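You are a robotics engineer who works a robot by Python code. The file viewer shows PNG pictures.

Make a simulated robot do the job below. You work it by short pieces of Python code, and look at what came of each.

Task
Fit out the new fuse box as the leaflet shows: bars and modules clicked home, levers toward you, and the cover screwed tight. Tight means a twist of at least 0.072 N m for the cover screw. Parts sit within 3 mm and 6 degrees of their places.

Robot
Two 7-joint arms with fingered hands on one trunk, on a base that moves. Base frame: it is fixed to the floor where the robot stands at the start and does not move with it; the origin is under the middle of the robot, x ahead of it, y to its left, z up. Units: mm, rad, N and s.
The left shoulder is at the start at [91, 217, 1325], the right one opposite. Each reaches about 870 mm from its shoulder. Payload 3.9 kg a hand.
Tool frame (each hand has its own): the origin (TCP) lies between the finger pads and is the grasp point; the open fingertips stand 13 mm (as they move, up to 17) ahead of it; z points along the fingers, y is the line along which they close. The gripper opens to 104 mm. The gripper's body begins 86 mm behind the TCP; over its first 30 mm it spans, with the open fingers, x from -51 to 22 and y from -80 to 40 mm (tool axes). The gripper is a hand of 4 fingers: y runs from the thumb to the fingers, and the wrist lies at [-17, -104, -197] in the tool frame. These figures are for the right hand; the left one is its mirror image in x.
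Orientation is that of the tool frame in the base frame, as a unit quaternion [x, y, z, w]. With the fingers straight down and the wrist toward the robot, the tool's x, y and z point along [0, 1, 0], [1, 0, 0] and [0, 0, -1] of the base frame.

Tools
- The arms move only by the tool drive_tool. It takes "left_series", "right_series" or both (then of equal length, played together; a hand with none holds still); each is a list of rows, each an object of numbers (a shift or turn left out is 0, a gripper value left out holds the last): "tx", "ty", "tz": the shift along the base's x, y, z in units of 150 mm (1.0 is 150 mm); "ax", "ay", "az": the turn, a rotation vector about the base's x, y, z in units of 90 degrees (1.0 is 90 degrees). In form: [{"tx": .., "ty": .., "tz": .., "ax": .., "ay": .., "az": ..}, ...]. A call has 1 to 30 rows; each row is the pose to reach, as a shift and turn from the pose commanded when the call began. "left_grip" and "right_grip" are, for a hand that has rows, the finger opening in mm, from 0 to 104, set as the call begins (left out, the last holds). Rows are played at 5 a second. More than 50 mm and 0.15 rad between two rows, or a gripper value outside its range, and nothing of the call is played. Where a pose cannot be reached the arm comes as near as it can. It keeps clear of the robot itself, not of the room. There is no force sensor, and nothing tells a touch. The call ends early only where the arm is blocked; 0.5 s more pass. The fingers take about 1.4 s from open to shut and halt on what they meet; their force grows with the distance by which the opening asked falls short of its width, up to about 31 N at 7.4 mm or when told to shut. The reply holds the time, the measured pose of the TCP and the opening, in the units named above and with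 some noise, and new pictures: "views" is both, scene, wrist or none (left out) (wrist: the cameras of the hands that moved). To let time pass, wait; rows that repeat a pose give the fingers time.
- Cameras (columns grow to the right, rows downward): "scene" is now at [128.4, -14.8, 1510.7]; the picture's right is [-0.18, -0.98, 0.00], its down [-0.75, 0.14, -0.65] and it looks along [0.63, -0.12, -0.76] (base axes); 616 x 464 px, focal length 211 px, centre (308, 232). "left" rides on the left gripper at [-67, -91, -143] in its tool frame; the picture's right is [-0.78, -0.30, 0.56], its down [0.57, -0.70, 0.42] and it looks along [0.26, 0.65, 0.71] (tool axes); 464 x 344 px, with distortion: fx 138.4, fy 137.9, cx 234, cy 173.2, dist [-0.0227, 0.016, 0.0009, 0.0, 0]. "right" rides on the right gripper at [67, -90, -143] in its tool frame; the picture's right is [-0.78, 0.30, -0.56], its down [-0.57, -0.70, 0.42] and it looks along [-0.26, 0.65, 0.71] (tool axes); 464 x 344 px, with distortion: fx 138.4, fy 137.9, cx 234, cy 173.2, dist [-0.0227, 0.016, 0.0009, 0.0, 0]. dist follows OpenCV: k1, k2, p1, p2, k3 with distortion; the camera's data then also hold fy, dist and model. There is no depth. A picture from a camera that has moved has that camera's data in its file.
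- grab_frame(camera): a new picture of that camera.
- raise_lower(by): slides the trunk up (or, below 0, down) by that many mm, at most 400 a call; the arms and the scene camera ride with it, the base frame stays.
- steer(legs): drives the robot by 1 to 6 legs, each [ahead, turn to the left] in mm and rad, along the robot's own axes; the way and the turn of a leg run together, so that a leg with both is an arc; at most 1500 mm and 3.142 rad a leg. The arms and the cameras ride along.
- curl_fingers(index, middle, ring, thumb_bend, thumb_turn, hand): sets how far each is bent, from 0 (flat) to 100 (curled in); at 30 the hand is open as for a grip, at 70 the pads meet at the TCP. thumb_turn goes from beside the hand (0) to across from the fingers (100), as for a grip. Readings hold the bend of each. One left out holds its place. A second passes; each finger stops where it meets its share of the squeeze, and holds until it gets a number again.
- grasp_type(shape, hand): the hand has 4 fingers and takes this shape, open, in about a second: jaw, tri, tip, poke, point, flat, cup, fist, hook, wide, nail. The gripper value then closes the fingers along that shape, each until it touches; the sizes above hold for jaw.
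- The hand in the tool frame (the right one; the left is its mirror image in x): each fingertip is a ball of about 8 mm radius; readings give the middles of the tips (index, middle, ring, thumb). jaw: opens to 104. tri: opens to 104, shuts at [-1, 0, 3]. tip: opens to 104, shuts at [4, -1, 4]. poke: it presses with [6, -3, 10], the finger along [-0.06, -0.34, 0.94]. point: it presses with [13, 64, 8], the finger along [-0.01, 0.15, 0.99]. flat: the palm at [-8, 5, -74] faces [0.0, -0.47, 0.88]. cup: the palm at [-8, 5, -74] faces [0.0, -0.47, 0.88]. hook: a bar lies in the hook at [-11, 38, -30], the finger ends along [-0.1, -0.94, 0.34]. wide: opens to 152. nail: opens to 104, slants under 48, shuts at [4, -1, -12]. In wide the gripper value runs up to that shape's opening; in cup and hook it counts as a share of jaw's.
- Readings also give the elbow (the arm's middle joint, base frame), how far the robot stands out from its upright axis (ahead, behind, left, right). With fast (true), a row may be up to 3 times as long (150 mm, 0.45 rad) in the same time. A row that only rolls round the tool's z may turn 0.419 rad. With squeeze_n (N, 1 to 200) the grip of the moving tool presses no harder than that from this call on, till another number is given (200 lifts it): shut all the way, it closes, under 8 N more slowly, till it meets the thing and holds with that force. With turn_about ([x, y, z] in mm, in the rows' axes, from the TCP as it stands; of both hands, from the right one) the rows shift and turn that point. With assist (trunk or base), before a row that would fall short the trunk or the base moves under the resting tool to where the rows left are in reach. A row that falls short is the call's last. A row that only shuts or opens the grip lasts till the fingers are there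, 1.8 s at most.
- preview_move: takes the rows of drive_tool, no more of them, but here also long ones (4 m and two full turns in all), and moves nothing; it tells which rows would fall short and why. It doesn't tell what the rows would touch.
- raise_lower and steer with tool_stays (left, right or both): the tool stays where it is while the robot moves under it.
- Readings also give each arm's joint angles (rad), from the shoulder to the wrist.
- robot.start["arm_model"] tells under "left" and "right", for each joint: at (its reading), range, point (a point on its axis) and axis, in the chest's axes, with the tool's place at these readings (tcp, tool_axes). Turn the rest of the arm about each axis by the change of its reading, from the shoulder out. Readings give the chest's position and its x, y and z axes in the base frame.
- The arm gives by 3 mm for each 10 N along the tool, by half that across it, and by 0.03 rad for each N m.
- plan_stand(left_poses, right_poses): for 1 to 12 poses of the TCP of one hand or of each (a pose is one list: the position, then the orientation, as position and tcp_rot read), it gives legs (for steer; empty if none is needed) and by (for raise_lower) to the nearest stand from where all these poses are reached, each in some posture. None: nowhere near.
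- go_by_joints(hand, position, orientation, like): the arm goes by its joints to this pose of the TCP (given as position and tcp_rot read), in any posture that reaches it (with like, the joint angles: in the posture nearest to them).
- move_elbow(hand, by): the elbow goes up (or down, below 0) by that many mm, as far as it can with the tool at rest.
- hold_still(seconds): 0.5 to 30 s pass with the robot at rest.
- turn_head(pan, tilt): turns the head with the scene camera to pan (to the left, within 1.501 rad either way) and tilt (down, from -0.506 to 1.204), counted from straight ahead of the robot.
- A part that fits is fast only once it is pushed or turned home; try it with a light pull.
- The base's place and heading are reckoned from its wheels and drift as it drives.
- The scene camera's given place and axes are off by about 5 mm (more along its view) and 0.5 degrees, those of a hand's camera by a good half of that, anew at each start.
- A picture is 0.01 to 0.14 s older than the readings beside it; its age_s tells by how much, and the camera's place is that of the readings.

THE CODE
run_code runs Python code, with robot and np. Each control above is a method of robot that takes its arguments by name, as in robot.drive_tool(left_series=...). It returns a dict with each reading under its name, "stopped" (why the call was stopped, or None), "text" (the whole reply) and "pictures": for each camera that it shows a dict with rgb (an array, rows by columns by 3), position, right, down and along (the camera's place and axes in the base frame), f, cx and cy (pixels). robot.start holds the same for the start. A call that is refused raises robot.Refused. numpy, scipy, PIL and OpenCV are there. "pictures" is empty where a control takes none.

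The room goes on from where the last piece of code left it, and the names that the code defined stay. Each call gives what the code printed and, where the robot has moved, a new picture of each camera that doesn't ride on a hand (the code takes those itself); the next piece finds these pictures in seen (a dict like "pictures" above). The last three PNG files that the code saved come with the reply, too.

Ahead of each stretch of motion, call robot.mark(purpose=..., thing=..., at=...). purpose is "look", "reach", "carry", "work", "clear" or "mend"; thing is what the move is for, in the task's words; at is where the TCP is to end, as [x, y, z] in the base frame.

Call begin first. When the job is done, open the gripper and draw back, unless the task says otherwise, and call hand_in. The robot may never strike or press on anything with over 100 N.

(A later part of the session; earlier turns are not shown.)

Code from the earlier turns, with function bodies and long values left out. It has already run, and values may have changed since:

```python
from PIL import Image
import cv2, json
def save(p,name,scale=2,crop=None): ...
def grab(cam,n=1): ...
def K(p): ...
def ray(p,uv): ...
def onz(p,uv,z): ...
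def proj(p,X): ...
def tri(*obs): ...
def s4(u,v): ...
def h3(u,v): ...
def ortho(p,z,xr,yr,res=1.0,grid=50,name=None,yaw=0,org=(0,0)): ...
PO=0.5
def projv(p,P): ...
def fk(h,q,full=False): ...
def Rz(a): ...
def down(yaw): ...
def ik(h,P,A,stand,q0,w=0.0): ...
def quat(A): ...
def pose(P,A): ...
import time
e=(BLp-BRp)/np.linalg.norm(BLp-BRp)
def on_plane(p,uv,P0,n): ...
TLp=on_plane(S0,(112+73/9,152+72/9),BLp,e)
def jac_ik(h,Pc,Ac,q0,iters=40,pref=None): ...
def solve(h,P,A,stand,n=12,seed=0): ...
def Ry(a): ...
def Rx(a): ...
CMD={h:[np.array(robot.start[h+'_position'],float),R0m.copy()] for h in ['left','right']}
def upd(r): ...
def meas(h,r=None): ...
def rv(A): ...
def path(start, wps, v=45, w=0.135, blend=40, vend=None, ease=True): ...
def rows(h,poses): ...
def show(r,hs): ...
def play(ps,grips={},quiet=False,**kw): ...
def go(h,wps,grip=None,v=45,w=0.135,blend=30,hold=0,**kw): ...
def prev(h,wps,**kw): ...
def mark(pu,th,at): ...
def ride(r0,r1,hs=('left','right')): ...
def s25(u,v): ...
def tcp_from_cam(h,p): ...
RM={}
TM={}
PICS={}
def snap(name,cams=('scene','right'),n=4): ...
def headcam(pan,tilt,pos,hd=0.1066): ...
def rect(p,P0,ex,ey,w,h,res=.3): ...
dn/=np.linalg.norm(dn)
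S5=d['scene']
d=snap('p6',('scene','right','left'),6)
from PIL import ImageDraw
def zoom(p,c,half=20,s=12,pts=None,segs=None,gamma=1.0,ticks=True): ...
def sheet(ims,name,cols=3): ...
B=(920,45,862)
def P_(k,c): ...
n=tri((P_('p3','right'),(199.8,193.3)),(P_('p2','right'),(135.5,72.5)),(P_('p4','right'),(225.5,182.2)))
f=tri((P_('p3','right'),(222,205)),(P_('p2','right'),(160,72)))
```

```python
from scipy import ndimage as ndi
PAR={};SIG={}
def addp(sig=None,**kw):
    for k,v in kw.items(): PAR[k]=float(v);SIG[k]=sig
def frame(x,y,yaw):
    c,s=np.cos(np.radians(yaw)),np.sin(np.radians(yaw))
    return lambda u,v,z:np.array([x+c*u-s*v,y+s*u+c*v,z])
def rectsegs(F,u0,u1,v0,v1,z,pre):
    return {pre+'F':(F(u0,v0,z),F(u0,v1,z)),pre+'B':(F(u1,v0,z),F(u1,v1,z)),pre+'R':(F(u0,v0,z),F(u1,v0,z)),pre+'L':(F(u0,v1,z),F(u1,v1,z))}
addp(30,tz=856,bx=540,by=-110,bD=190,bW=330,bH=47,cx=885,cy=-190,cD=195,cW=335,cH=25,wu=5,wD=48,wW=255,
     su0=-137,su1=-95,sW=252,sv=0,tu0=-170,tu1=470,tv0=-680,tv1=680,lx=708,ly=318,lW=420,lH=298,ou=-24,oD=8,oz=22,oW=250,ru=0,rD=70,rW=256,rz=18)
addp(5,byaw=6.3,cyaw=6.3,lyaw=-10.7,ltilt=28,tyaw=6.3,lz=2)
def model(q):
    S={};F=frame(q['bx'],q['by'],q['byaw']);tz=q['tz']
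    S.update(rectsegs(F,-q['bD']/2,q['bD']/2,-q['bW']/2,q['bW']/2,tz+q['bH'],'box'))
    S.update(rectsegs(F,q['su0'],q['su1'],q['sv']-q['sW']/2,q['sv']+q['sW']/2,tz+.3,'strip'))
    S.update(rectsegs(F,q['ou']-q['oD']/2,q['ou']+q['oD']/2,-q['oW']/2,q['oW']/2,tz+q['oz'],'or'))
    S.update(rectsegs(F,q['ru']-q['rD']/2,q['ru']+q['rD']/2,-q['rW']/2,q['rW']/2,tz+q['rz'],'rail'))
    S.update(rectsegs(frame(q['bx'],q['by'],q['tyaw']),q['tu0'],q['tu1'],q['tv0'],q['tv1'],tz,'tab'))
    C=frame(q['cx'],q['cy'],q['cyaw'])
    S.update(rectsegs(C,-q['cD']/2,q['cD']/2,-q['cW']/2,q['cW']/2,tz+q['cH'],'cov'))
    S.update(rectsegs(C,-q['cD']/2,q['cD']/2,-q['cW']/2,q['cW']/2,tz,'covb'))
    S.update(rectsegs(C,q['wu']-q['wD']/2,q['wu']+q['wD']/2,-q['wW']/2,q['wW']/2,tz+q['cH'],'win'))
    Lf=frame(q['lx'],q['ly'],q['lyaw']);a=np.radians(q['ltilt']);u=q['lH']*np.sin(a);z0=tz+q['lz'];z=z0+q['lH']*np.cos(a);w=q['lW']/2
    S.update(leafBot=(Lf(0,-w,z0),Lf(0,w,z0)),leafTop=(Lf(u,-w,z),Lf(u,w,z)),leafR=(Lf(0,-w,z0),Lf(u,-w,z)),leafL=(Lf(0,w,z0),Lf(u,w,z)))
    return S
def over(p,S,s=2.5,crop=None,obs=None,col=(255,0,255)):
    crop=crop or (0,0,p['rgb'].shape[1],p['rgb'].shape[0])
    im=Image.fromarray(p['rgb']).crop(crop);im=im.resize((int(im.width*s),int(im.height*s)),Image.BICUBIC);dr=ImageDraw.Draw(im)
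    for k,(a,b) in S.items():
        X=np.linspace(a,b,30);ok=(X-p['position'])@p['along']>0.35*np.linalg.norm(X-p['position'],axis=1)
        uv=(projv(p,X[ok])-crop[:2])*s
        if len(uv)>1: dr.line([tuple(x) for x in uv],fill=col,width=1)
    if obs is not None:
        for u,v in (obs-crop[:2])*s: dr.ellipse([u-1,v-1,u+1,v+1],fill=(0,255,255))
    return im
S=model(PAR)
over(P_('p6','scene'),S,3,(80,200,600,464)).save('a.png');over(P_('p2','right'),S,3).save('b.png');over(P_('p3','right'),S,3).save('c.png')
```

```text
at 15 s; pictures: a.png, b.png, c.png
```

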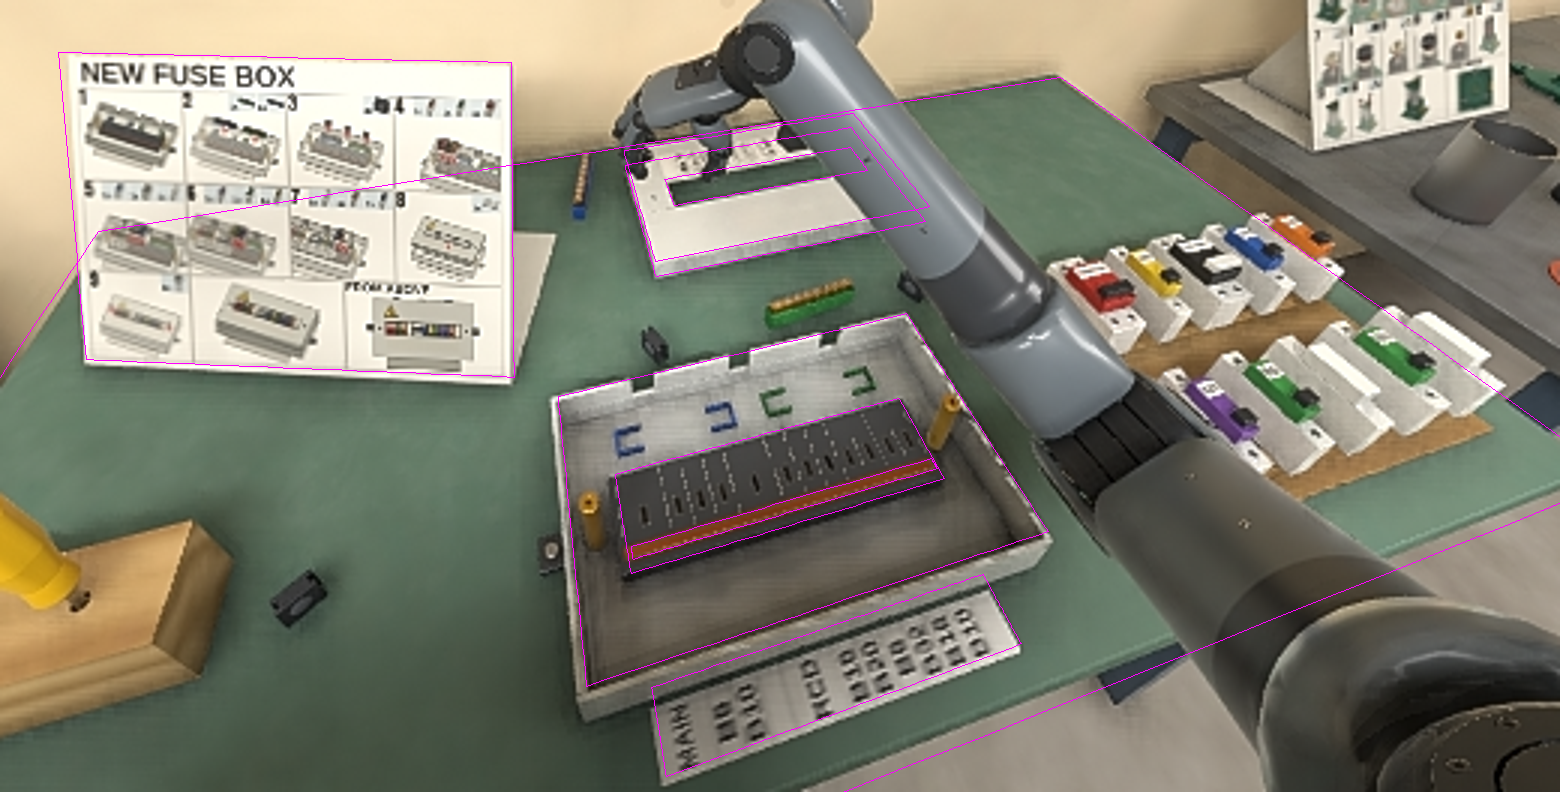

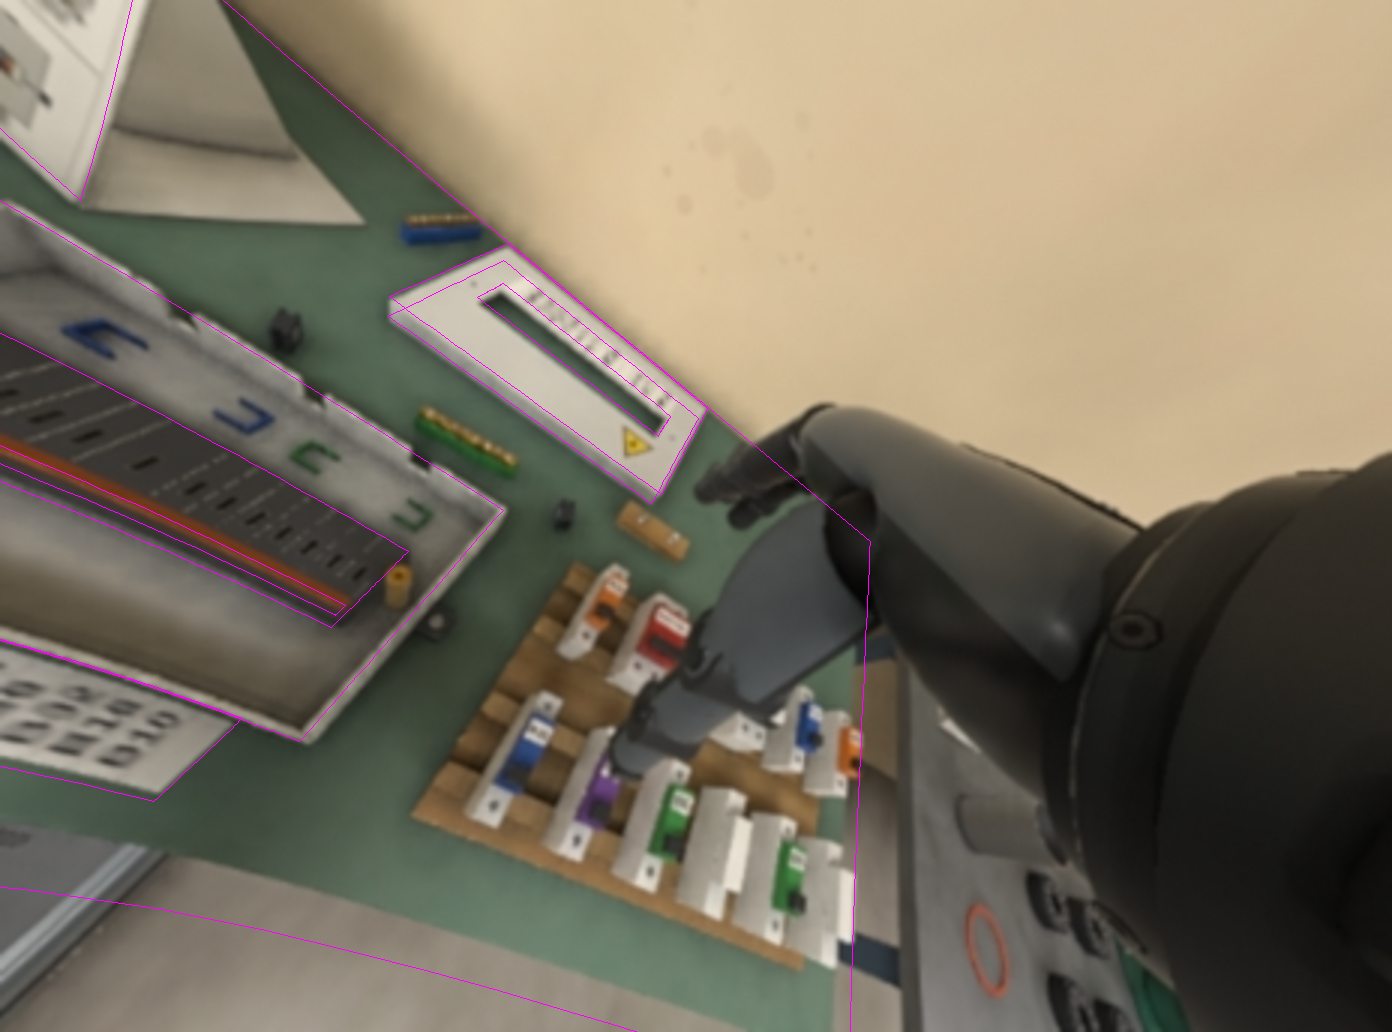

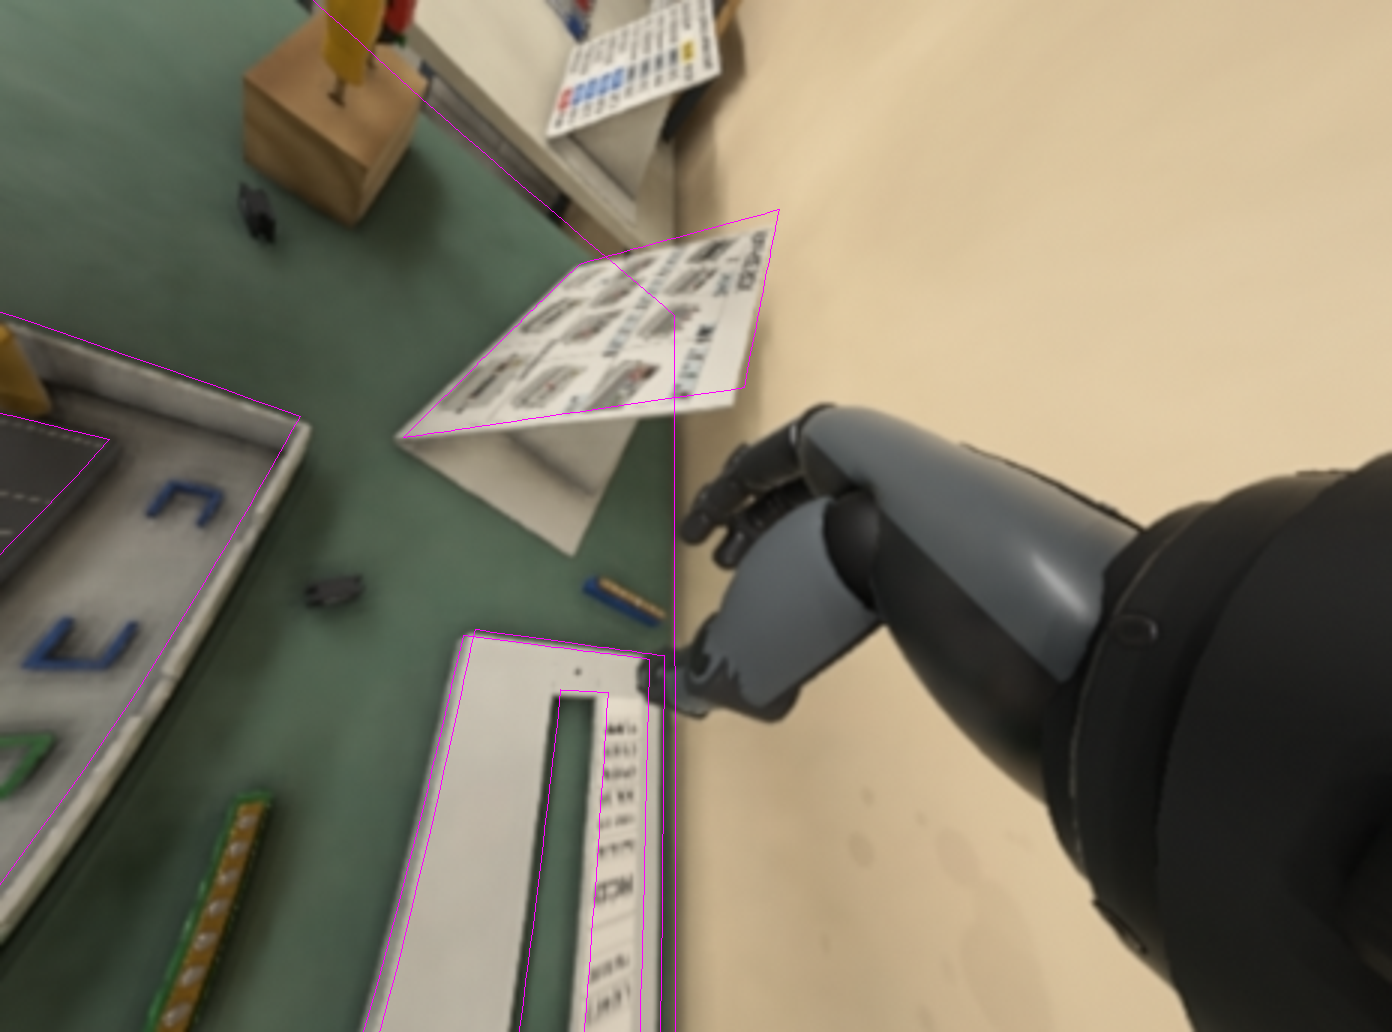

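```python
HM={}
m=np.zeros((344,464),np.uint8);cv2.fillPoly(m,[np.array([(464,145),(420,152),(380,165),(330,145),(275,130),(240,145),(222,160),(222,200),(205,215),(198,260),(235,265),(270,245),(300,215),(325,250),(350,280),(380,330),(395,344),(464,344)])],1);HM['right']=m;HM['left']=m[:,::-1].copy()
def armmask(p,rd):
    m=np.zeros(p['rgb'].shape[:2],np.uint8)
    if rd is None: return m
    Cx=np.array(rd['chest axes']).T;c0=np.array(rd['chest position'])
    for h in ['left','right']:
        P,A,pts=fk(h,rd[h+'_joint angles'],True);pts=pts@Cx.T+c0;P=Cx@P+c0;A=Cx@A
        ch=[(pts[1],pts[3],75),(pts[3],pts[5],65),(pts[5],P+A@[0,20,-70],65),(P+A@[0,40,-60],P+A@[0,60,0],45),(P+A@[0,-40,-60],P+A@[0,-60,0],25),(pts[6],P+A@TM[h],35)]
        for a,b,rr in ch:
            for X in np.linspace(a,b,12):
                z=(X-p['position'])@p['along']
                if z>40:
                    u,v=projv(p,X)[0];cv2.circle(m,(int(u),int(v)),int(rr*p['f']/z*1.15),1,-1)
    return m
STAND={'p0':0,'p1':0}
CURST=1
def standof(k): return STAND.setdefault(k,CURST)
for k in PICS: standof(k)
REFST=1
for c in ['scene','left','right']:
    for i in range(3): addp(5 if c=='scene' else 3,**{f'{c}_t{i}':0});addp(.5 if c=='scene' else .35,**{f'{c}_r{i}':0})
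    addp(0.01,**{c+'_f':0,c+'_k':0})
def ensure(k,c):
    st=standof(k)
    if st!=REFST and f'st{st}_x' not in PAR: addp(8,**{f'st{st}_x':0,f'st{st}_y':0});addp(1,**{f'st{st}_a':0})
    if f'{k}{c}_t0' not in PAR:
        for i in range(3): addp(.4,**{f'{k}{c}_t{i}':0});addp(.08,**{f'{k}{c}_r{i}':0})
def rodr(v): return cv2.Rodrigues(np.radians(np.array(v,float)))[0]
def cal(k,c,q=None,p=None,own=True):
    q=q or PAR;p=p or PICS[k][c];Ac=np.array([p['right'],p['down'],p['along']]).T
    U,_,Vt=np.linalg.svd(Ac);Ac=U@Vt
    t=np.array([q[f'{c}_t{i}'] for i in range(3)]);r=np.array([q[f'{c}_r{i}'] for i in range(3)])
    if own and f'{k}{c}_t0' in q: t=t+[q[f'{k}{c}_t{i}'] for i in range(3)];r=r+[q[f'{k}{c}_r{i}'] for i in range(3)]
    pos=p['position']+Ac@t;Ac=Ac@rodr(r)
    st=standof(k) if k else REFST
    if st!=REFST:
        Rb=rodr([0,0,q[f'st{st}_a']]);o=np.array([540,-110,0.]);pos=Rb@(pos-o)+o+[q[f'st{st}_x'],q[f'st{st}_y'],0];Ac=Rb@Ac
    o=dict(p);o.update(position=pos,right=Ac[:,0],down=Ac[:,1],along=Ac[:,2],f=p['f']*(1+q[c+'_f']),fy=p.get('fy',p['f'])*(1+q[c+'_f']))
    o['dist']=np.array(p.get('dist',np.zeros(5)),float)+[q[c+'_k'],0,0,0,0]
    return o
addp(3,ct=2.5)
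def sil(F,u0,u1,v0,v1,z0,z1,pre,ch=0,bottom=True):
    # edge list: name,P0,P1,inward dir, condition(campos)->bool
    U=F(1,0,0)-F(0,0,0);V=F(0,1,0)-F(0,0,0);E=[]
    for nm,a,b,n in [('F',(u0,v0),(u0,v1),-U),('B',(u1,v0),(u1,v1),U),('R',(u0,v0),(u1,v0),-V),('L',(u0,v1),(u1,v1),V)]:
        if z0==z1: E.append((pre+nm,F(*a,z1),F(*b,z1),-n,None,ch));continue
        E.append((pre+nm,F(*a,z1),F(*b,z1),-n,-n,ch))
        if bottom:E.append((pre+nm+'b',F(*a,z0),F(*b,z0),np.array([0,0,1.]),n,ch))
    return E
def edges(q):
    F=frame(q['bx'],q['by'],q['byaw']);tz=q['tz'];E=[]
    E+=sil(F,-q['bD']/2,q['bD']/2,-q['bW']/2,q['bW']/2,tz,tz+q['bH'],'box')
    E+=[e for e in sil(F,q['su0'],q['su1'],q['sv']-q['sW']/2,q['sv']+q['sW']/2,tz+.5,tz+.5,'strip') if e[0]!='stripB']
    E+=[(e[0],e[1],e[2],-e[3],e[4],0) for e in sil(frame(q['bx'],q['by'],q['tyaw']),q['tu0'],q['tu1'],q['tv0'],q['tv1'],0,tz,'tab',bottom=False)]
    C=frame(q['cx'],q['cy'],q['cyaw']);U=C(1,0,0)-C(0,0,0);V=C(0,1,0)-C(0,0,0)
    E+=sil(C,-q['cD']/2,q['cD']/2,-q['cW']/2,q['cW']/2,tz,tz+q['cH'],'cov')
    u0,u1,w,z=q['wu']-q['wD']/2,q['wu']+q['wD']/2,q['wW']/2,tz+q['cH']
    for nm,a,b,n in [('F',(u0,-w),(u0,w),U),('B',(u1,-w),(u1,w),-U),('R',(u0,-w),(u1,-w),V),('L',(u0,w),(u1,w),-V)]:
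        E.append(('win'+nm,C(*a,z),C(*b,z),-n,-n,0));E.append(('win'+nm+'b',C(*a,z-q['ct']),C(*b,z-q['ct']),-n,n,0))
    Lf=frame(q['lx'],q['ly'],q['lyaw']);a=np.radians(q['ltilt']);u=q['lH']*np.sin(a);z0=tz+q['lz'];z=z0+q['lH']*np.cos(a);w=q['lW']/2
    up=Lf(np.sin(a),0,np.cos(a))-Lf(0,0,0);V=Lf(0,1,0)-Lf(0,0,0)
    E+=[('leafBot',Lf(0,-w,z0),Lf(0,w,z0),up,None,2),('leafTop',Lf(u,-w,z),Lf(u,w,z),-up,None,2),('leafR',Lf(0,-w,z0),Lf(u,-w,z),V,None,2),('leafL',Lf(0,w,z0),Lf(u,w,z),-V,None,2)]
    for fn in EXTRA: E+=fn(q)
    return E
EXTRA=[]
def isgreen(c): return (c[...,1]>c[...,0]*1.08+1)&(c[...,1]>c[...,2]*1.03)
SKIP={}
def detect(k,c,rng=5,E=None,only=None):
    ensure(k,c);p=cal(k,c);img=p['rgb'].astype(np.float32);H,W=img.shape[:2]
    key=('mask',c)
    if key not in PICS[k]: PICS[k][key]=HM[c] if c!='scene' else armmask(PICS[k][c],PICS[k].get('read'))
    mask=PICS[k][key];out={}
    for nm,a,b,inw,cond,ch in (E or edges(PAR)):
        if any(nm.startswith(s) for s in SKIP.get(k,[])+SKIP.get((k,c),[])):continue
        if only and not any(nm.startswith(s) for s in only):continue
        if cond is not None and (p['position']-a)@cond<0: continue
        Ln=np.linalg.norm(b-a);t=np.linspace(0,1,400);X=a+t[:,None]*(b-a)
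        ok=((X-p['position'])@p['along']>0.4*np.linalg.norm(X-p['position'],axis=1))
        if ok.sum()<5:continue
        t=t[ok];uv=projv(p,X[ok]);s=np.r_[0,np.cumsum(np.linalg.norm(np.diff(uv,axis=0),axis=1))]
        if s[-1]<6:continue
        t=np.interp(np.arange(2.5,s[-1]-2.5,2.),s,t);X=a+t[:,None]*(b-a);uv=projv(p,X)
        T=projv(p,X+(b-a)/Ln)-uv;T/=np.linalg.norm(T,axis=1)[:,None];N=np.c_[-T[:,1],T[:,0]]
        N*=np.sign(np.sum((projv(p,X+inw)-uv)*N,1))[:,None]
        ok=(uv[:,0]>4)&(uv[:,0]<W-4)&(uv[:,1]>4)&(uv[:,1]<H-4)
        t,uv,N,T=t[ok],uv[ok],N[ok],T[ok]
        if not len(t):continue
        ok=mask[uv[:,1].astype(int),uv[:,0].astype(int)]==0;t,uv,N,T=t[ok],uv[ok],N[ok],T[ok]
        if len(t)<2:continue
        o=np.arange(-rng-4,rng+4.01,.125);pr=0
        for dt in(-.7,0,.7):
            g=(uv[:,None]+o[None,:,None]*N[:,None]+dt*T[:,None]-PO).astype(np.float32)
            pr=pr+cv2.remap(img,g[...,0],g[...,1],cv2.INTER_CUBIC,borderMode=cv2.BORDER_REPLICATE)/3
        sig=pr[...,ch] if np.isscalar(ch) else pr@np.array(ch,np.float32)
        gr=ndi.gaussian_filter1d(sig,4,axis=1,order=1)*8
        gr2=gr*(np.abs(o)<=rng)
        need=nm[:3] in('box','cov','win','str','tab') or nm=='leafBot'
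        if need:
            gm=isgreen(pr);sh=20 if not nm.startswith('tab') else -20
            gr2=gr2*np.roll(gm,sh,1)
        j=gr2.argmax(1);I=np.arange(len(t));j=np.clip(j,1,len(o)-2)
        y0,y1,y2=gr[I,j-1],gr[I,j],gr[I,j+1];ok=(gr2[I,j]>(7 if need else 4))&(y1>=y0)&(y1>=y2)
        d=o[j]+.125*np.clip(.5*(y0-y2)/(y0-2*y1+y2-1e-9),-1,1)
        if ok.sum()>=2: out[nm]=(t[ok],(uv+d[:,None]*N)[ok],N[ok])
    return out
OBS={};PTS=[]
def resid_pic(k,c,q,Ed):
    p=cal(k,c,q);ob=OBS[(k,c)]
    if not ob:return np.zeros(0)
    X=np.concatenate([Ed[nm][1]+t[:,None]*(Ed[nm][2]-Ed[nm][1]) for nm,(t,uv,N) in ob.items()])
    return np.sum((projv(p,X)-np.concatenate([x[1] for x in ob.values()]))*np.concatenate([x[2] for x in ob.values()]),1)
P0V=dict(PAR)
def fit(keys,free=None,sc=.4,verbose=True,n=6):
    names=[n_ for n_ in PAR if (free is None or free(n_))]
    names=[n_ for n_ in names if not(n_[-3:-1] in('_t','_r') and n_.split('_')[0] not in('scene','left','right') and not any(n_.split('_')[0]==k+c for k,c in keys))]
    for n_ in names:P0V.setdefault(n_,PAR[n_])
    x=np.array([PAR[n_] for n_ in names]);x0=np.array([P0V[n_] for n_ in names]);sg=np.array([SIG[n_] for n_ in names])
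    W={kc:np.concatenate([np.full(len(t),1/np.sqrt(1+len(t)/6)) for t,_,_ in OBS[kc].values()]) if OBS[kc] else np.zeros(0) for kc in keys}
    for it in range(n):
        q=dict(PAR);q.update(zip(names,x));Ed={e[0]:e for e in edges(q)}
        r0={kc:resid_pic(*kc,q,Ed) for kc in keys};off=np.cumsum([0]+[len(r0[kc]) for kc in keys]);J=np.zeros((off[-1],len(names)))
        for j,n_ in enumerate(names):
            h=sg[j]*1e-3;q2=dict(q);q2[n_]+=h;pre=n_.split('_')[0]
            iscam=pre in('scene','left','right') or any(pre==k+c for k,c in keys) or n_.startswith('st') and pre[2:].isdigit()
            E2=Ed if iscam else {e[0]:e for e in edges(q2)}
            for i,(k,c) in enumerate(keys):
                if iscam and not(pre==c or pre==k+c or pre==f'st{standof(k)}'):continue
                J[off[i]:off[i+1],j]=(resid_pic(k,c,q2,E2)-r0[(k,c)])/h
        r=np.concatenate([r0[kc] for kc in keys]);w=np.concatenate([W[kc] for kc in keys])/.25/np.sqrt(1+(r/sc)**2)
        Hs=(J*w[:,None]).T@(J*w[:,None])+np.diag(1/sg**2);x=x-np.linalg.solve(Hs,J.T@(w*w*r)+(x-x0)/sg**2)
    PAR.update(zip(names,x));global SD;SD=dict(zip(names,np.sqrt(np.diag(np.linalg.inv(Hs)))))
    if verbose: print({k+c[0]:(len(r0[(k,c)]),round(float(np.median(np.abs(r0[(k,c)]))),2)) for k,c in keys if len(r0[(k,c)])})
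def pp(f): print(', '.join(f'{n_}={PAR[n_]:.2f}'+(f'({SD[n_]:.2f})' if n_ in SD else '') if abs(SIG[n_])>.02 else f'{n_}={PAR[n_]:.4f}' for n_ in PAR if f(n_)))
PICS['p1']['read']=None
PAR.update(tu0=-152,wD=44,wu=0,su0=-135);P0V.update(PAR)
KEYS=[(k,c) for k in PICS for c in ['scene','left','right'] if c in PICS[k] and (k,c) not in[('p1','scene'),('p6','right'),('p6','left')]]
t0=time.time()
for rng,sc in [(6,2),(4,1),(2,.5),(1.5,.35)]:
    for kc in KEYS: OBS[kc]=detect(*kc,rng)
    fit(KEYS,sc=sc,n=4)
print(time.time()-t0)
pp(lambda n:'_' not in n);pp(lambda n:n.split('_')[0] in('scene','left','right','st0'))
```

```text
{'p0s': (369, 0.09), 'p0l': (353, 0.13), 'p0r': (345, 0.09), 'p1l': (331, 0.18), 'p2s': (495, 0.12), 'p2l': (406, 0.17), 'p2r': (384, 0.09), 'p3s': (475, 0.12), 'p3r': (477, 0.09), 'p4s': (467, 0.15), 'p4l': (313, 0.12), 'p4r': (359, 0.11), 'p5s': (332, 0.12), 'p6s': (490, 0.11)}
{'p0s': (373, 0.1), 'p0l': (389, 0.13), 'p0r': (333, 0.08), 'p1l': (326, 0.16), 'p2s': (494, 0.11), 'p2l': (430, 0.14), 'p2r': (363, 0.09), 'p3s': (473, 0.1), 'p3r': (524, 0.08), 'p4s': (445, 0.11), 'p4l': (373, 0.1), 'p4r': (469, 0.12), 'p5s': (322, 0.13), 'p6s': (466, 0.11)}
{'p0s': (377, 0.09), 'p0l': (397, 0.13), 'p0r': (340, 0.08), 'p1l': (335, 0.16), 'p2s': (505, 0.11), 'p2l': (428, 0.13), 'p2r': (375, 0.08), 'p3s': (484, 0.09), 'p3r': (526, 0.08), 'p4s': (462, 0.1), 'p4l': (372, 0.11), 'p4r': (467, 0.11), 'p5s': (329, 0.14), 'p6s': (489, 0.11)}
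{'p0s': (370, 0.09), 'p0l': (389, 0.12), 'p0r': (338, 0.07), 'p1l': (333, 0.16), 'p2s': (502, 0.11), 'p2l': (427, 0.13), 'p2r': (374, 0.07), 'p3s': (481, 0.09), 'p3r': (523, 0.09), 'p4s': (460, 0.1), 'p4l': (372, 0.11), 'p4r': (470, 0.11), 'p5s': (329, 0.14), 'p6s': (486, 0.1)}
7.710051774978638
tz=839.83(1.40), bx=546.38(0.63), by=-108.75(0.64), bD=200.09(0.35), bW=340.45(0.52), bH=45.33(0.34), cx=894.97(1.02), cy=-191.08(0.91), cD=199.18(0.79), cW=338.89(0.74), cH=25.98(0.49), wu=0.26(0.34), wD=47.07(0.55), wW=255.87(0.74), su0=-140.37(0.22), su1=-94.94(29.75), sW=255.29(0.43), sv=-0.10(0.15), tu0=-152.02(30.00), tu1=469.99(30.00), tv0=-680.00(30.00), tv1=671.45(5.66), lx=709.52(0.85), ly=320.81(0.78), lW=421.11(0.74), lH=301.02(0.48), ou=-24.00(30.00), oD=8.00(30.00), oz=22.00(30.00), oW=250.00(30.00), ru=0.00(30.00), rD=70.00(30.00), rW=256.00(30.00), rz=18.00(30.00), byaw=6.35(0.08), cyaw=6.68(0.10), lyaw=-11.19(0.10), ltilt=30.24(0.09), tyaw=6.87(1.31), lz=3.85(0.37), ct=4.59(0.57)
scene_t0=3.53(0.84), scene_r0=-0.56(0.07), scene_t1=0.42(1.10), scene_r1=-0.32(0.07), scene_t2=14.19(1.39), scene_r2=0.18(0.07), scene_f=-0.0009, scene_k=0.0005, left_t0=-1.64(1.00), left_r0=-0.02(0.08), left_t1=3.80(0.99), left_r1=0.10(0.08), left_t2=-1.32(1.45), left_r2=-0.12(0.07), left_f=0.0040, left_k=-0.0022, right_t0=2.70(0.93), right_r0=0.03(0.09), right_t1=2.72(0.83), right_r1=-0.19(0.08), right_t2=5.94(1.25), right_r2=-0.09(0.07), right_f=0.0005, right_k=0.0014, st0_x=1.21(0.55), st0_y=-1.60(0.54), st0_a=-0.08(0.06)
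at 15 s; pictures: none, as the robot has not moved
```

```python
for k,c in KEYS: print(k,c,np.array([PAR[f'{k}{c}_t{i}'] for i in range(3)]),np.array([PAR[f'{k}{c}_r{i}'] for i in range(3)]))
print(tri((cal('p3','right'),h3(573,556)),(cal('p4','right'),h3(642,519)),(cal('p2','right'),h3(366,224))))
def Sg(): return {e[0]:(e[1],e[2]) for e in edges(PAR)}
def ob(k,c): return np.concatenate([x[1] for x in OBS[(k,c)].values()])
over(cal('p4','right'),Sg(),3,obs=ob('p4','right')).save('a.png')
over(cal('p6','scene'),Sg(),3,(80,200,600,464),obs=ob('p6','scene')).save('b.png')
def tips(k,h):
    rd=PICS[k]['read'];P,A=meas(h,rd);return np.array(rd[h+'_fingertips'])@A.T+P
def tipzoom(p,T,c,half=(30,45),s=8):
    im=zoom(p,c,half,s);dr=ImageDraw.Draw(im);x0,y0=int(round(c[0]-half[0])),int(round(c[1]-half[1]))
    for X in T:
        u,v=projv(p,X)[0];r=8*p['f']/((X-p['position'])@p['along'])*s;x,y=(u-x0)*s,(v-y0)*s;dr.ellipse([x-r,y-r,x+r,y+r],outline=(255,0,255))
    return im
sheet([tipzoom(cal('p4','right'),tips('p4','right'),(235,205)),tipzoom(P_('p4','right'),tips('p4','right'),(235,205)),tipzoom(cal('p4','scene'),tips('p4','right'),(318,180),(30,45))],'z.png')
```

```text
p0 scene [-0.14  0.03  0.01] [-0.   -0.    0.01]
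p0 left [ 0.1   0.15 -0.11] [0.   0.01 0.01]
p0 right [0.05 0.01 0.07] [ 0.04  0.02 -0.09]
p1 left [-0.01 -0.11  0.11] [ 0.03  0.01 -0.02]
p2 scene [ 0.02 -0.01 -0.08] [-0.01  0.01 -0.01]
p2 left [ 0.13 -0.1   0.21] [-0.03 -0.02  0.  ]
p2 right [ 0.03  0.15 -0.15] [-0.02 -0.04 -0.08]
p3 scene [ 0.1  -0.08  0.06] [-0.   -0.   -0.01]
p3 right [ 0.1  -0.24  0.12] [0.01 0.05 0.08]
p4 scene [ 0.05  0.09 -0.07] [-0.03 -0.   -0.02]
p4 left [-0.25  0.14 -0.24] [-0.    0.01  0.01]
p4 right [-0.12  0.13  0.07] [-0.02 -0.03  0.08]
p5 scene [ 0.01 -0.    0.27] [ 0.04 -0.01  0.02]
p6 scene [-0.02 -0.02 -0.1 ] [-0.01  0.    0.01]
(array([858.13,  77.15, 841.03]), [0.1, 0.7, 0.6])
at 15 s; pictures: a.png, b.png, z.png
```

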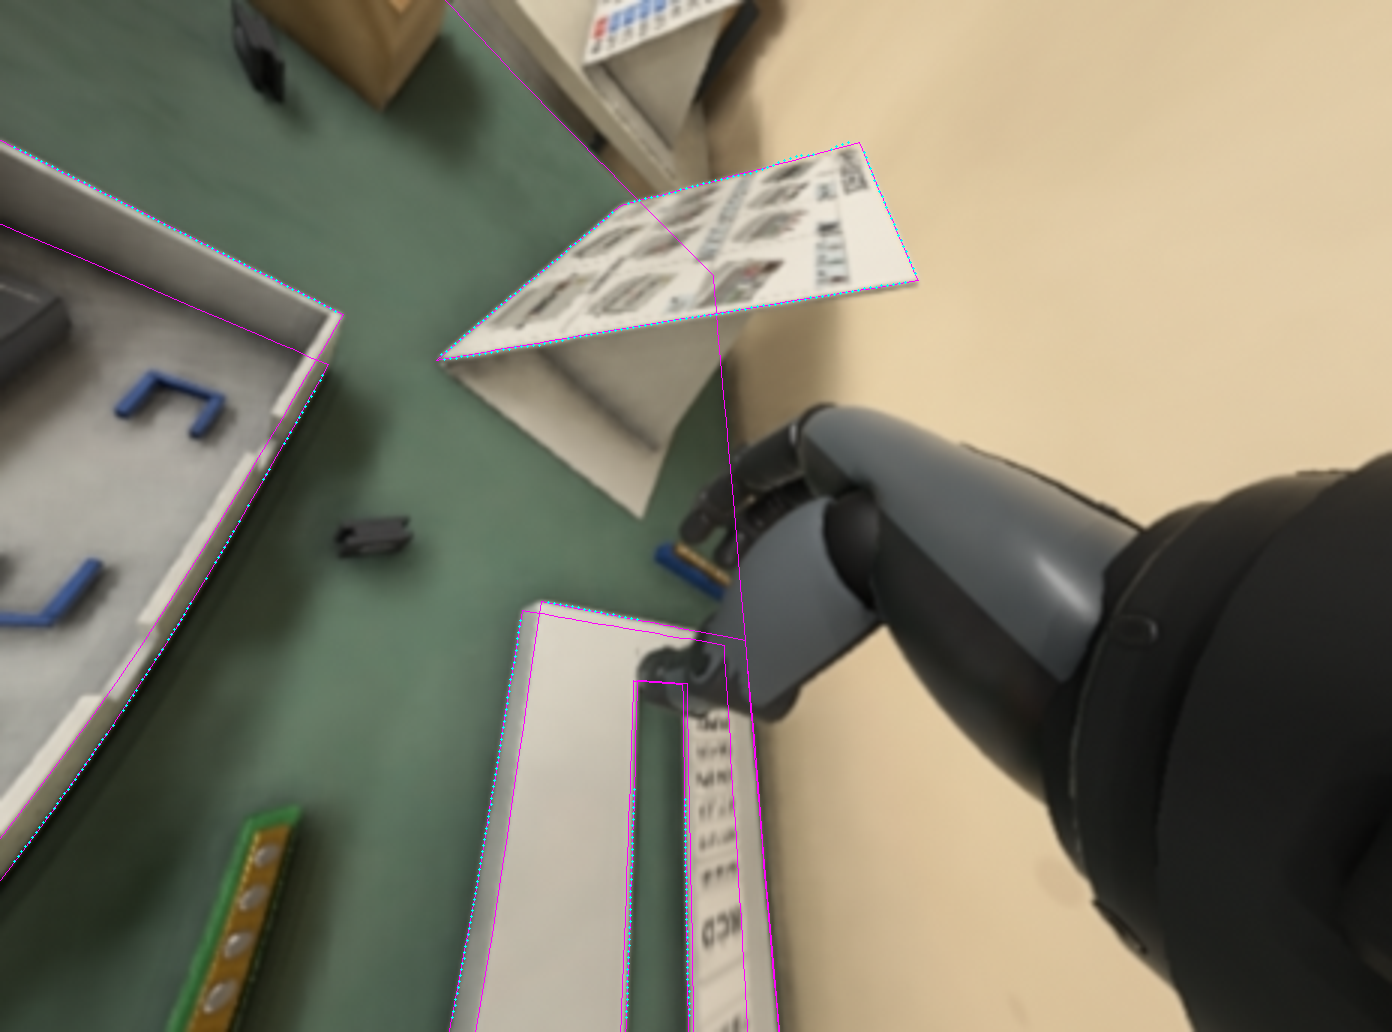

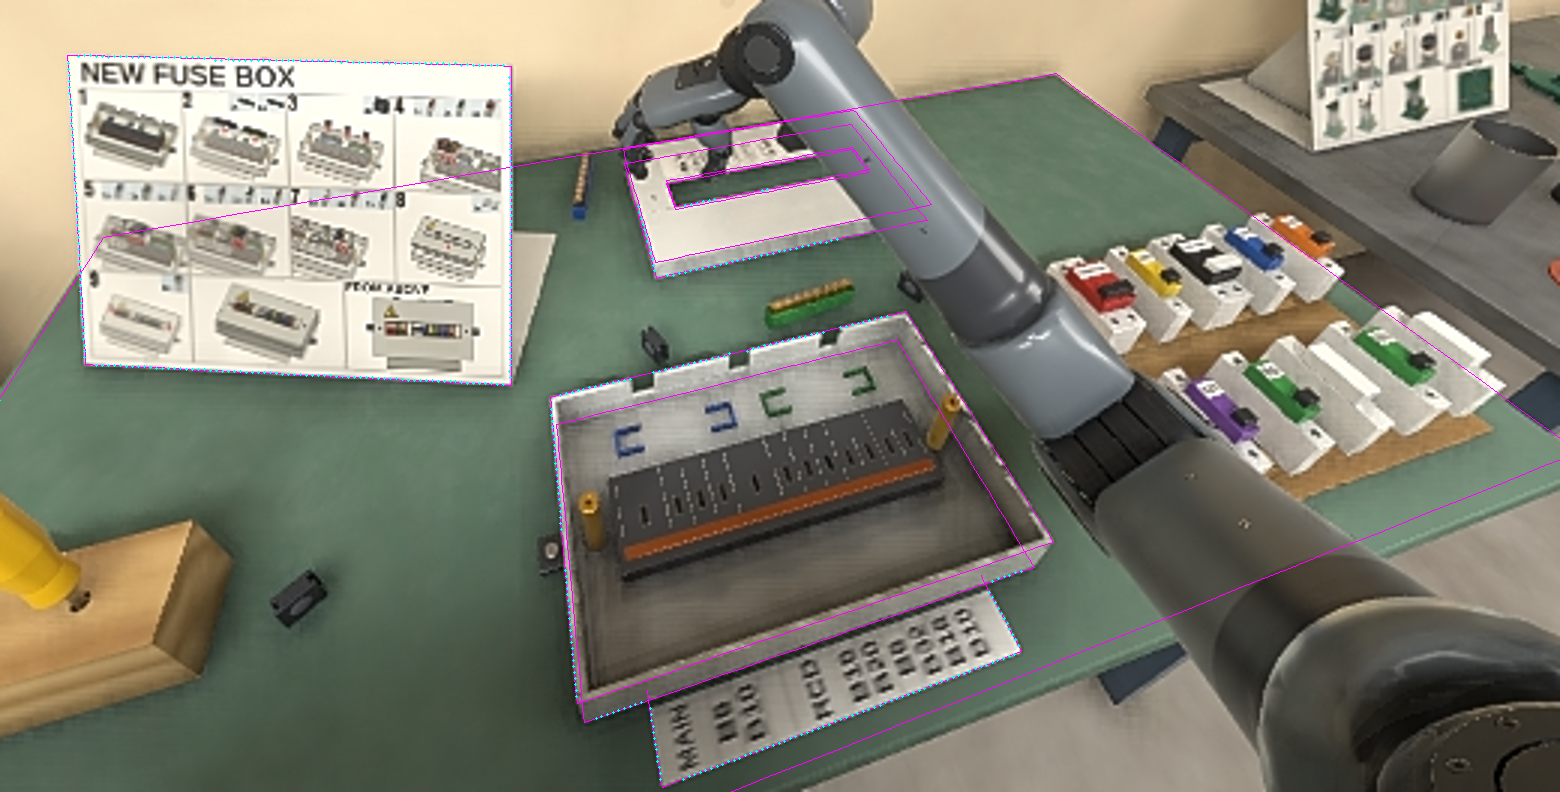

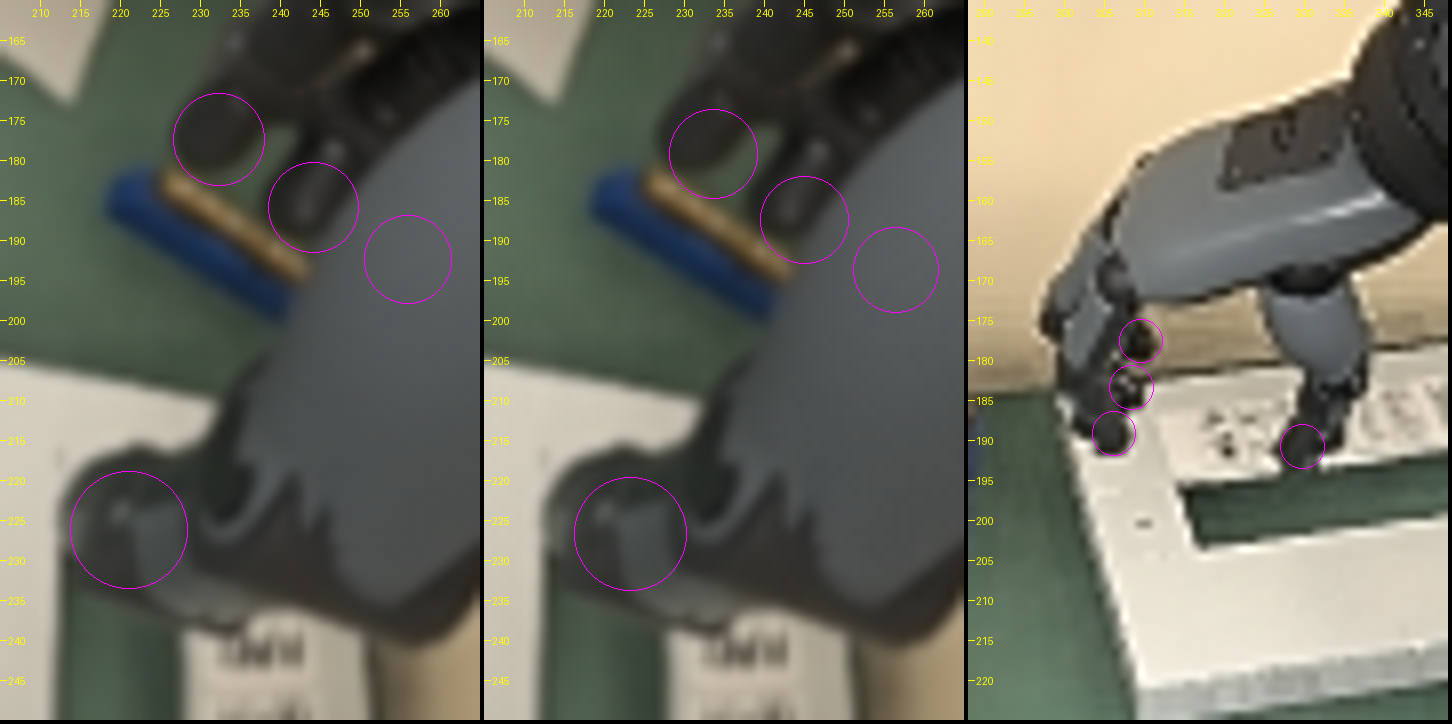

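```python
RM['left']=np.array([[-0.7755,-0.2974,0.5569],[0.5737,-0.7003,0.4248],[0.2637,0.649,0.7137]]).T
RM['right']=np.array([[-0.7755,0.2974,-0.5569],[-0.5737,-0.7003,0.4248],[-0.2637,0.649,0.7137]]).T
TM['left']=np.array([-67,-90.5,-143.]);TM['right']=np.array([67,-90.5,-143.])
for k in PICS:
    for h in ['left','right']:
        if h in PICS[k] and PICS[k].get('read'):
            P,A=tcp_from_cam(h,PICS[k][h]);P2,A2=meas(h,PICS[k]['read']);rd=PICS[k]['read']
            Pf,Af=fk(h,rd[h+'_joint angles']);Cx=np.array(rd['chest axes']).T;Pf=Cx@Pf+rd['chest position']
            print(k,h,'cam-read',P-P2,np.degrees(rv(A@A2.T)),'fk-read',Pf-P2)
C_=cal
n=tri((C_('p3','right'),(199.8,193.3)),(C_('p2','right'),(135.5,72.5)),(C_('p4','right'),(225.5,182.2)),(C_('p4','scene'),(284.3,199.8)),(C_('p5','scene'),(253.2,371)),(C_('p6','scene'),(272.8,267.3)));print(n)
f=tri((C_('p3','right'),(222,205)),(C_('p2','right'),(160,72)),(C_('p4','scene'),(287.3,184.3)),(C_('p5','scene'),(257.7,348)),(C_('p6','scene'),(275.5,250.3)));print(f)
for k,a in [('p4',(284.7,207)),('p5',(253.3,379.2)),('p6',(273,273.4))]: print(onz(C_(k,'scene'),a,840))
for k,a,b in [('p3',(194.5,197.5),(218,209.3)),('p2',(136,82),(159.5,79.8)),('p4',(218.5,187.3),(239.5,200.3))]:
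    p=C_(k,'right');print(k,'bottom edge',onz(p,a,840),onz(p,b,840))
print('green screws')
for a,b in [((89,285.3),(82.3,273.8)),((84.5,299.3),(79.5,282.8)),((79.5,315),(76,292.3)),((73.5,332),(72.5,302.5))]: print(tri((C_('p4','right'),a),(C_('p3','right'),b)))
print('green corners',tri((C_('p4','right'),(100.5,268.5)),(C_('p3','right'),(90.5,263.8))),tri((C_('p4','right'),(82.5,272.5)),(C_('p3','right'),(78.5,265))))
print('brass corners',tri((C_('p4','right'),(97,275)),(C_('p3','right'),(87.7,267.5))),tri((C_('p4','right'),(85.3,277.3)),(C_('p3','right'),(80.3,268.5))))
```

```text
p0 left cam-read [-1.2 -0.4  0.1] [-0.  0.  0.] fk-read [-0.26  1.58  2.35]
p0 right cam-read [-3.16  0.29  0.82] [ 0.19  0.09 -0.12] fk-read [-1.55  0.32  1.88]
p2 left cam-read [-0.82 -1.34  1.19] [-0.06  0.07  0.02] fk-read [-0.21 -0.16  0.04]
p2 right cam-read [-1.84 -0.63  0.75] [-0.01 -0.01 -0.12] fk-read [-0.11  0.24  0.68]
p3 right cam-read [-1.05 -0.59 -0.6 ] [-0.12 -0.11 -0.08] fk-read [-0.06  0.01  0.64]
p4 left cam-read [ 0.38 -1.47 -0.84] [-0.03  0.13  0.05] fk-read [-0.24 -0.4  -0.2 ]
p4 right cam-read [-0.07  0.83 -0.46] [ 0.1   0.01 -0.11] fk-read [0.62 0.41 0.41]
p6 left cam-read [-0.39  0.38  1.29] [-0.11 -0.08  0.06] fk-read [-1.31  0.53  0.28]
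p6 right cam-read [-0.13  0.82 -0.41] [ 0.09 -0.09 -0.14] fk-read [0.38 0.8  0.99]
(array([879.66,  48.27, 869.76]), [0.6, 0.5, 1.9, 2.0, 0.8, 0.9])
(array([975.71,  37.21, 867.42]), [1.4, 1.9, 0.8, 0.2, 0.1])
[876.41  50.21 840.  ]
[879.06  50.3  840.  ]
[877.45  50.36 840.  ]
p3 bottom edge [879.91  42.12 840.  ] [980.73  29.69 840.  ]
p2 bottom edge [876.61  42.75 840.  ] [974.46  30.78 840.  ]
p4 bottom edge [880.36  41.82 840.  ] [964.59  30.88 840.  ]
green screws
(array([ 701.73, -150.09,  882.36]), [0.1, 0.1])
(array([ 704.85, -161.28,  874.66]), [0.0, 0.0])
(array([ 706.72, -171.24,  877.94]), [0.2, 0.2])
(array([ 709.71, -182.68,  872.2 ]), [0.1, 0.1])
green corners (array([ 706.62, -138.46,  861.42]), [0.4, 0.4]) (array([ 691.72, -139.21,  886.75]), [0.2, 0.2])
brass corners (array([ 704.06, -142.64,  880.08]), [0.2, 0.2]) (array([ 696.54, -144.03,  875.94]), [0.1, 0.1])
at 15 s; pictures: none, as the robot has not moved
```

```python
for h in ['left','right']:
    for k in ['p4','p5','p6']:
        rd=PICS[k]['read'];print(k,h,rd[h+'_position'],rd[h+'_tcp_rot'],rd[h+'_joint angles'],PICS[k][h]['position'] if h in PICS[k] else '',rd['chest position'])
    a=cv2.cvtColor(PICS['p4'][h]['rgb'],cv2.COLOR_RGB2GRAY).astype(np.float32);b=cv2.cvtColor(PICS['p6'][h]['rgb'],cv2.COLOR_RGB2GRAY).astype(np.float32)
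    sl=(slice(0,344),slice(260,464)) if h=='left' else (slice(0,344),slice(0,200))
    print(cv2.phaseCorrelate(a[sl],b[sl],cv2.createHanningWindow(a[sl].shape[::-1],cv2.CV_32F)))
for i in range(3):
    time.sleep(.3);p=robot.grab_frame(camera='left')['pictures']['left'];print(p['position'],p['along']*100,p['age_s'])
```

```text
p4 left [543.0, 518.7, 1111.3] [0.759, 0.651, 0.001, 0.0] [-0.367, 1.279, 0.85, 2.129, 1.58, -1.471, 0.028] [ 443.9  464.6 1253.5] [164.7, 9.2, 1186.9]
p5 left [544.0, 518.0, 1110.2] [0.759, 0.651, 0.0, -0.001] [-0.368, 1.278, 0.85, 2.129, 1.58, -1.471, 0.028]  [165.0, 9.3, 1186.9]
p6 left [544.0, 518.0, 1110.2] [0.759, 0.651, 0.0, -0.001] [-0.368, 1.278, 0.85, 2.129, 1.58, -1.471, 0.028] [ 444.   465.9 1254.5] [164.9, 9.3, 1186.9]
((-0.035618952651390146, -0.2467493779442691), 0.9322466061439043)
p4 right [787.8, -60.7, 991.7] [0.155, 0.982, 0.017, 0.103] [0.592, 0.522, -0.223, 1.874, 0.988, -1.511, -0.518] [ 668.3 -125.5 1111.9] [164.7, 9.2, 1186.9]
p5 right [787.9, -60.6, 991.6] [0.155, 0.983, 0.017, 0.102] [0.592, 0.522, -0.223, 1.876, 0.988, -1.511, -0.517]  [165.0, 9.3, 1186.9]
p6 right [787.9, -60.6, 991.6] [0.155, 0.983, 0.017, 0.102] [0.592, 0.522, -0.223, 1.876, 0.988, -1.511, -0.517] [ 668.4 -125.4 1111.9] [164.9, 9.3, 1186.9]
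((0.07972148577984228, 0.07099251109534066), 0.9438737076653374)
[ 444.   465.9 1254.5] [ 68.15  16.22 -71.37] 0.047
[ 444.   465.9 1254.5] [ 68.15  16.22 -71.37] 0.047
[ 444.   465.9 1254.5] [ 68.15  16.22 -71.37] 0.047
at 15 s; pictures: none, as the robot has not moved
```

```python
for n_ in PAR:
    pre=n_.split('_')[0]
    if pre.startswith('p') and pre[1].isdigit() and '_t' in n_: SIG[n_]=.7
def ensure(k,c):
    st=standof(k)
    if st!=REFST and f'st{st}_x' not in PAR: addp(8,**{f'st{st}_x':0,f'st{st}_y':0});addp(1,**{f'st{st}_a':0})
    if f'{k}{c}_t0' not in PAR:
        for i in range(3): addp(.7,**{f'{k}{c}_t{i}':0});addp(.08,**{f'{k}{c}_r{i}':0})
CMD['right'][0]=CMD['right'][0]+[-1.8,-.3,1.3];CMD['left'][0]=np.array([543.7,518.4,1110.8])
def tiltx(A,a): return A@Ry(a)   # turn about the tool's own closing line
Ab=down(83)@Ry(12);print(Ab)
if Ab[0,2]<0: Ab=down(83)@Ry(-12);print(Ab)
Pb=np.array([925,43.5,857.])
r=prev('right',[((880,10,960),Ab),(Pb+[0,0,50],Ab),(Pb,Ab)])
```

```text
[[-0.97  0.12 -0.21]
 [ 0.12  0.99  0.03]
 [ 0.21  0.   -0.98]]
[[-0.97  0.12  0.21]
 [ 0.12  0.99 -0.03]
 [-0.21  0.   -0.98]]
8 every row is in reach
right fingertips at the last pose, as now bent (base frame): [[920.0, 77.0, 851.0], [940.0, 73.0, 856.0], [960.0, 72.0, 864.0], [922.0, 9.0, 854.0]]
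at 15 s; pictures: scene
```

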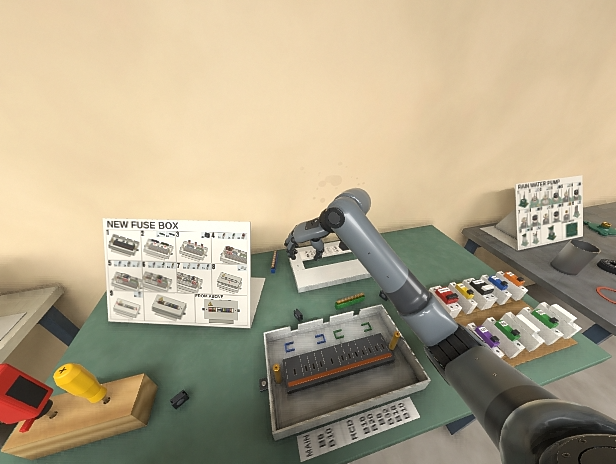

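```python
mark('reach','blue bar',Pb)
r=upd(robot.grasp_type(shape='tri',hand='right'));print(r['right_fingertips'],r['right_bend'])
r=go('right',[((885,12,960),Ab),(Pb+[0,0,45],Ab)],grip=40)
print(r['right_fingertips'],r['right_bend'])
d=snap('p7');save(d['right'],'r.png',3)
def loc(k,cs=('scene','right'),rngs=(3,1.5),verbose=True):
    ks=[(k,c) for c in cs if c in PICS[k]]
    for rng in rngs:
        for kc in ks: OBS[kc]=detect(*kc,rng)
        fit(ks,free=lambda n:any(n.startswith(k+c+'_') for c in cs),n=3,sc=.4,verbose=False)
    for kc in ks:
        if kc not in KEYS: KEYS.append(kc)
        if verbose:
            Ed={e[0]:e for e in edges(PAR)};r=resid_pic(*kc,PAR,Ed)
            print(kc,len(r),'med %.2f'%np.median(np.abs(r)) if len(r) else '',np.array([PAR[f'{kc[0]}{kc[1]}_t{i}'] for i in range(3)]),np.array([PAR[f'{kc[0]}{kc[1]}_r{i}'] for i in range(3)]))
loc('p7')
def boxsegs(F,u0,u1,v0,v1,z0,z1):
    s=list(rectsegs(F,u0,u1,v0,v1,z0,'a').values())+list(rectsegs(F,u0,u1,v0,v1,z1,'b').values())
    return s+[(F(u,v,z0),F(u,v,z1)) for u in(u0,u1) for v in(v0,v1)]
Fb=frame(927.5,43.2,-7)
sg=boxsegs(Fb,-50,50,-7,7,840,860)+boxsegs(Fb,-48,48,-4,4,860,868)
sheet([zoom(cal('p7','right'),(927,43,855),(45,35),8,segs=sg),zoom(cal('p7','right'),(927,43,855),(45,35),8),zoom(cal('p7','scene'),(927,43,855),(30,23),12,segs=sg)],'z.png',2)
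```

```text
[[12.1, 58.5, 2.9], [-10.9, 58.7, 3.6], [-29.6, -6.5, -52.1], [-0.2, -60.5, 1.1]] [31.0, 31.0, 94.0, 36.0, 98.0]
right t 17.6 pos [923.7  43.8 900.1] err [-1.3  0.3 -1.9] roterr [0.25 0.03 0.23] grip 40.4 q [1.183, 0.211, -0.447, 0.656, 1.117, -1.164, -1.087] elb [548.6, -157.3, 1105.6]
[[8.1, 28.0, 4.2], [-10.7, 27.7, 3.5], [-30.2, -6.8, -54.2], [0.0, -27.7, 2.0]] [55.0, 55.0, 95.0, 54.0, 100.0]
('p7', 'scene') 408 med 0.11 [-0.12 -0.05 -0.06] [-0.01  0.01 -0.01]
('p7', 'right') 203 med 0.18 [-0.86  0.45 -0.64] [-0.01  0.03 -0.06]
at 18 s; pictures: scene, r.png, z.png
```

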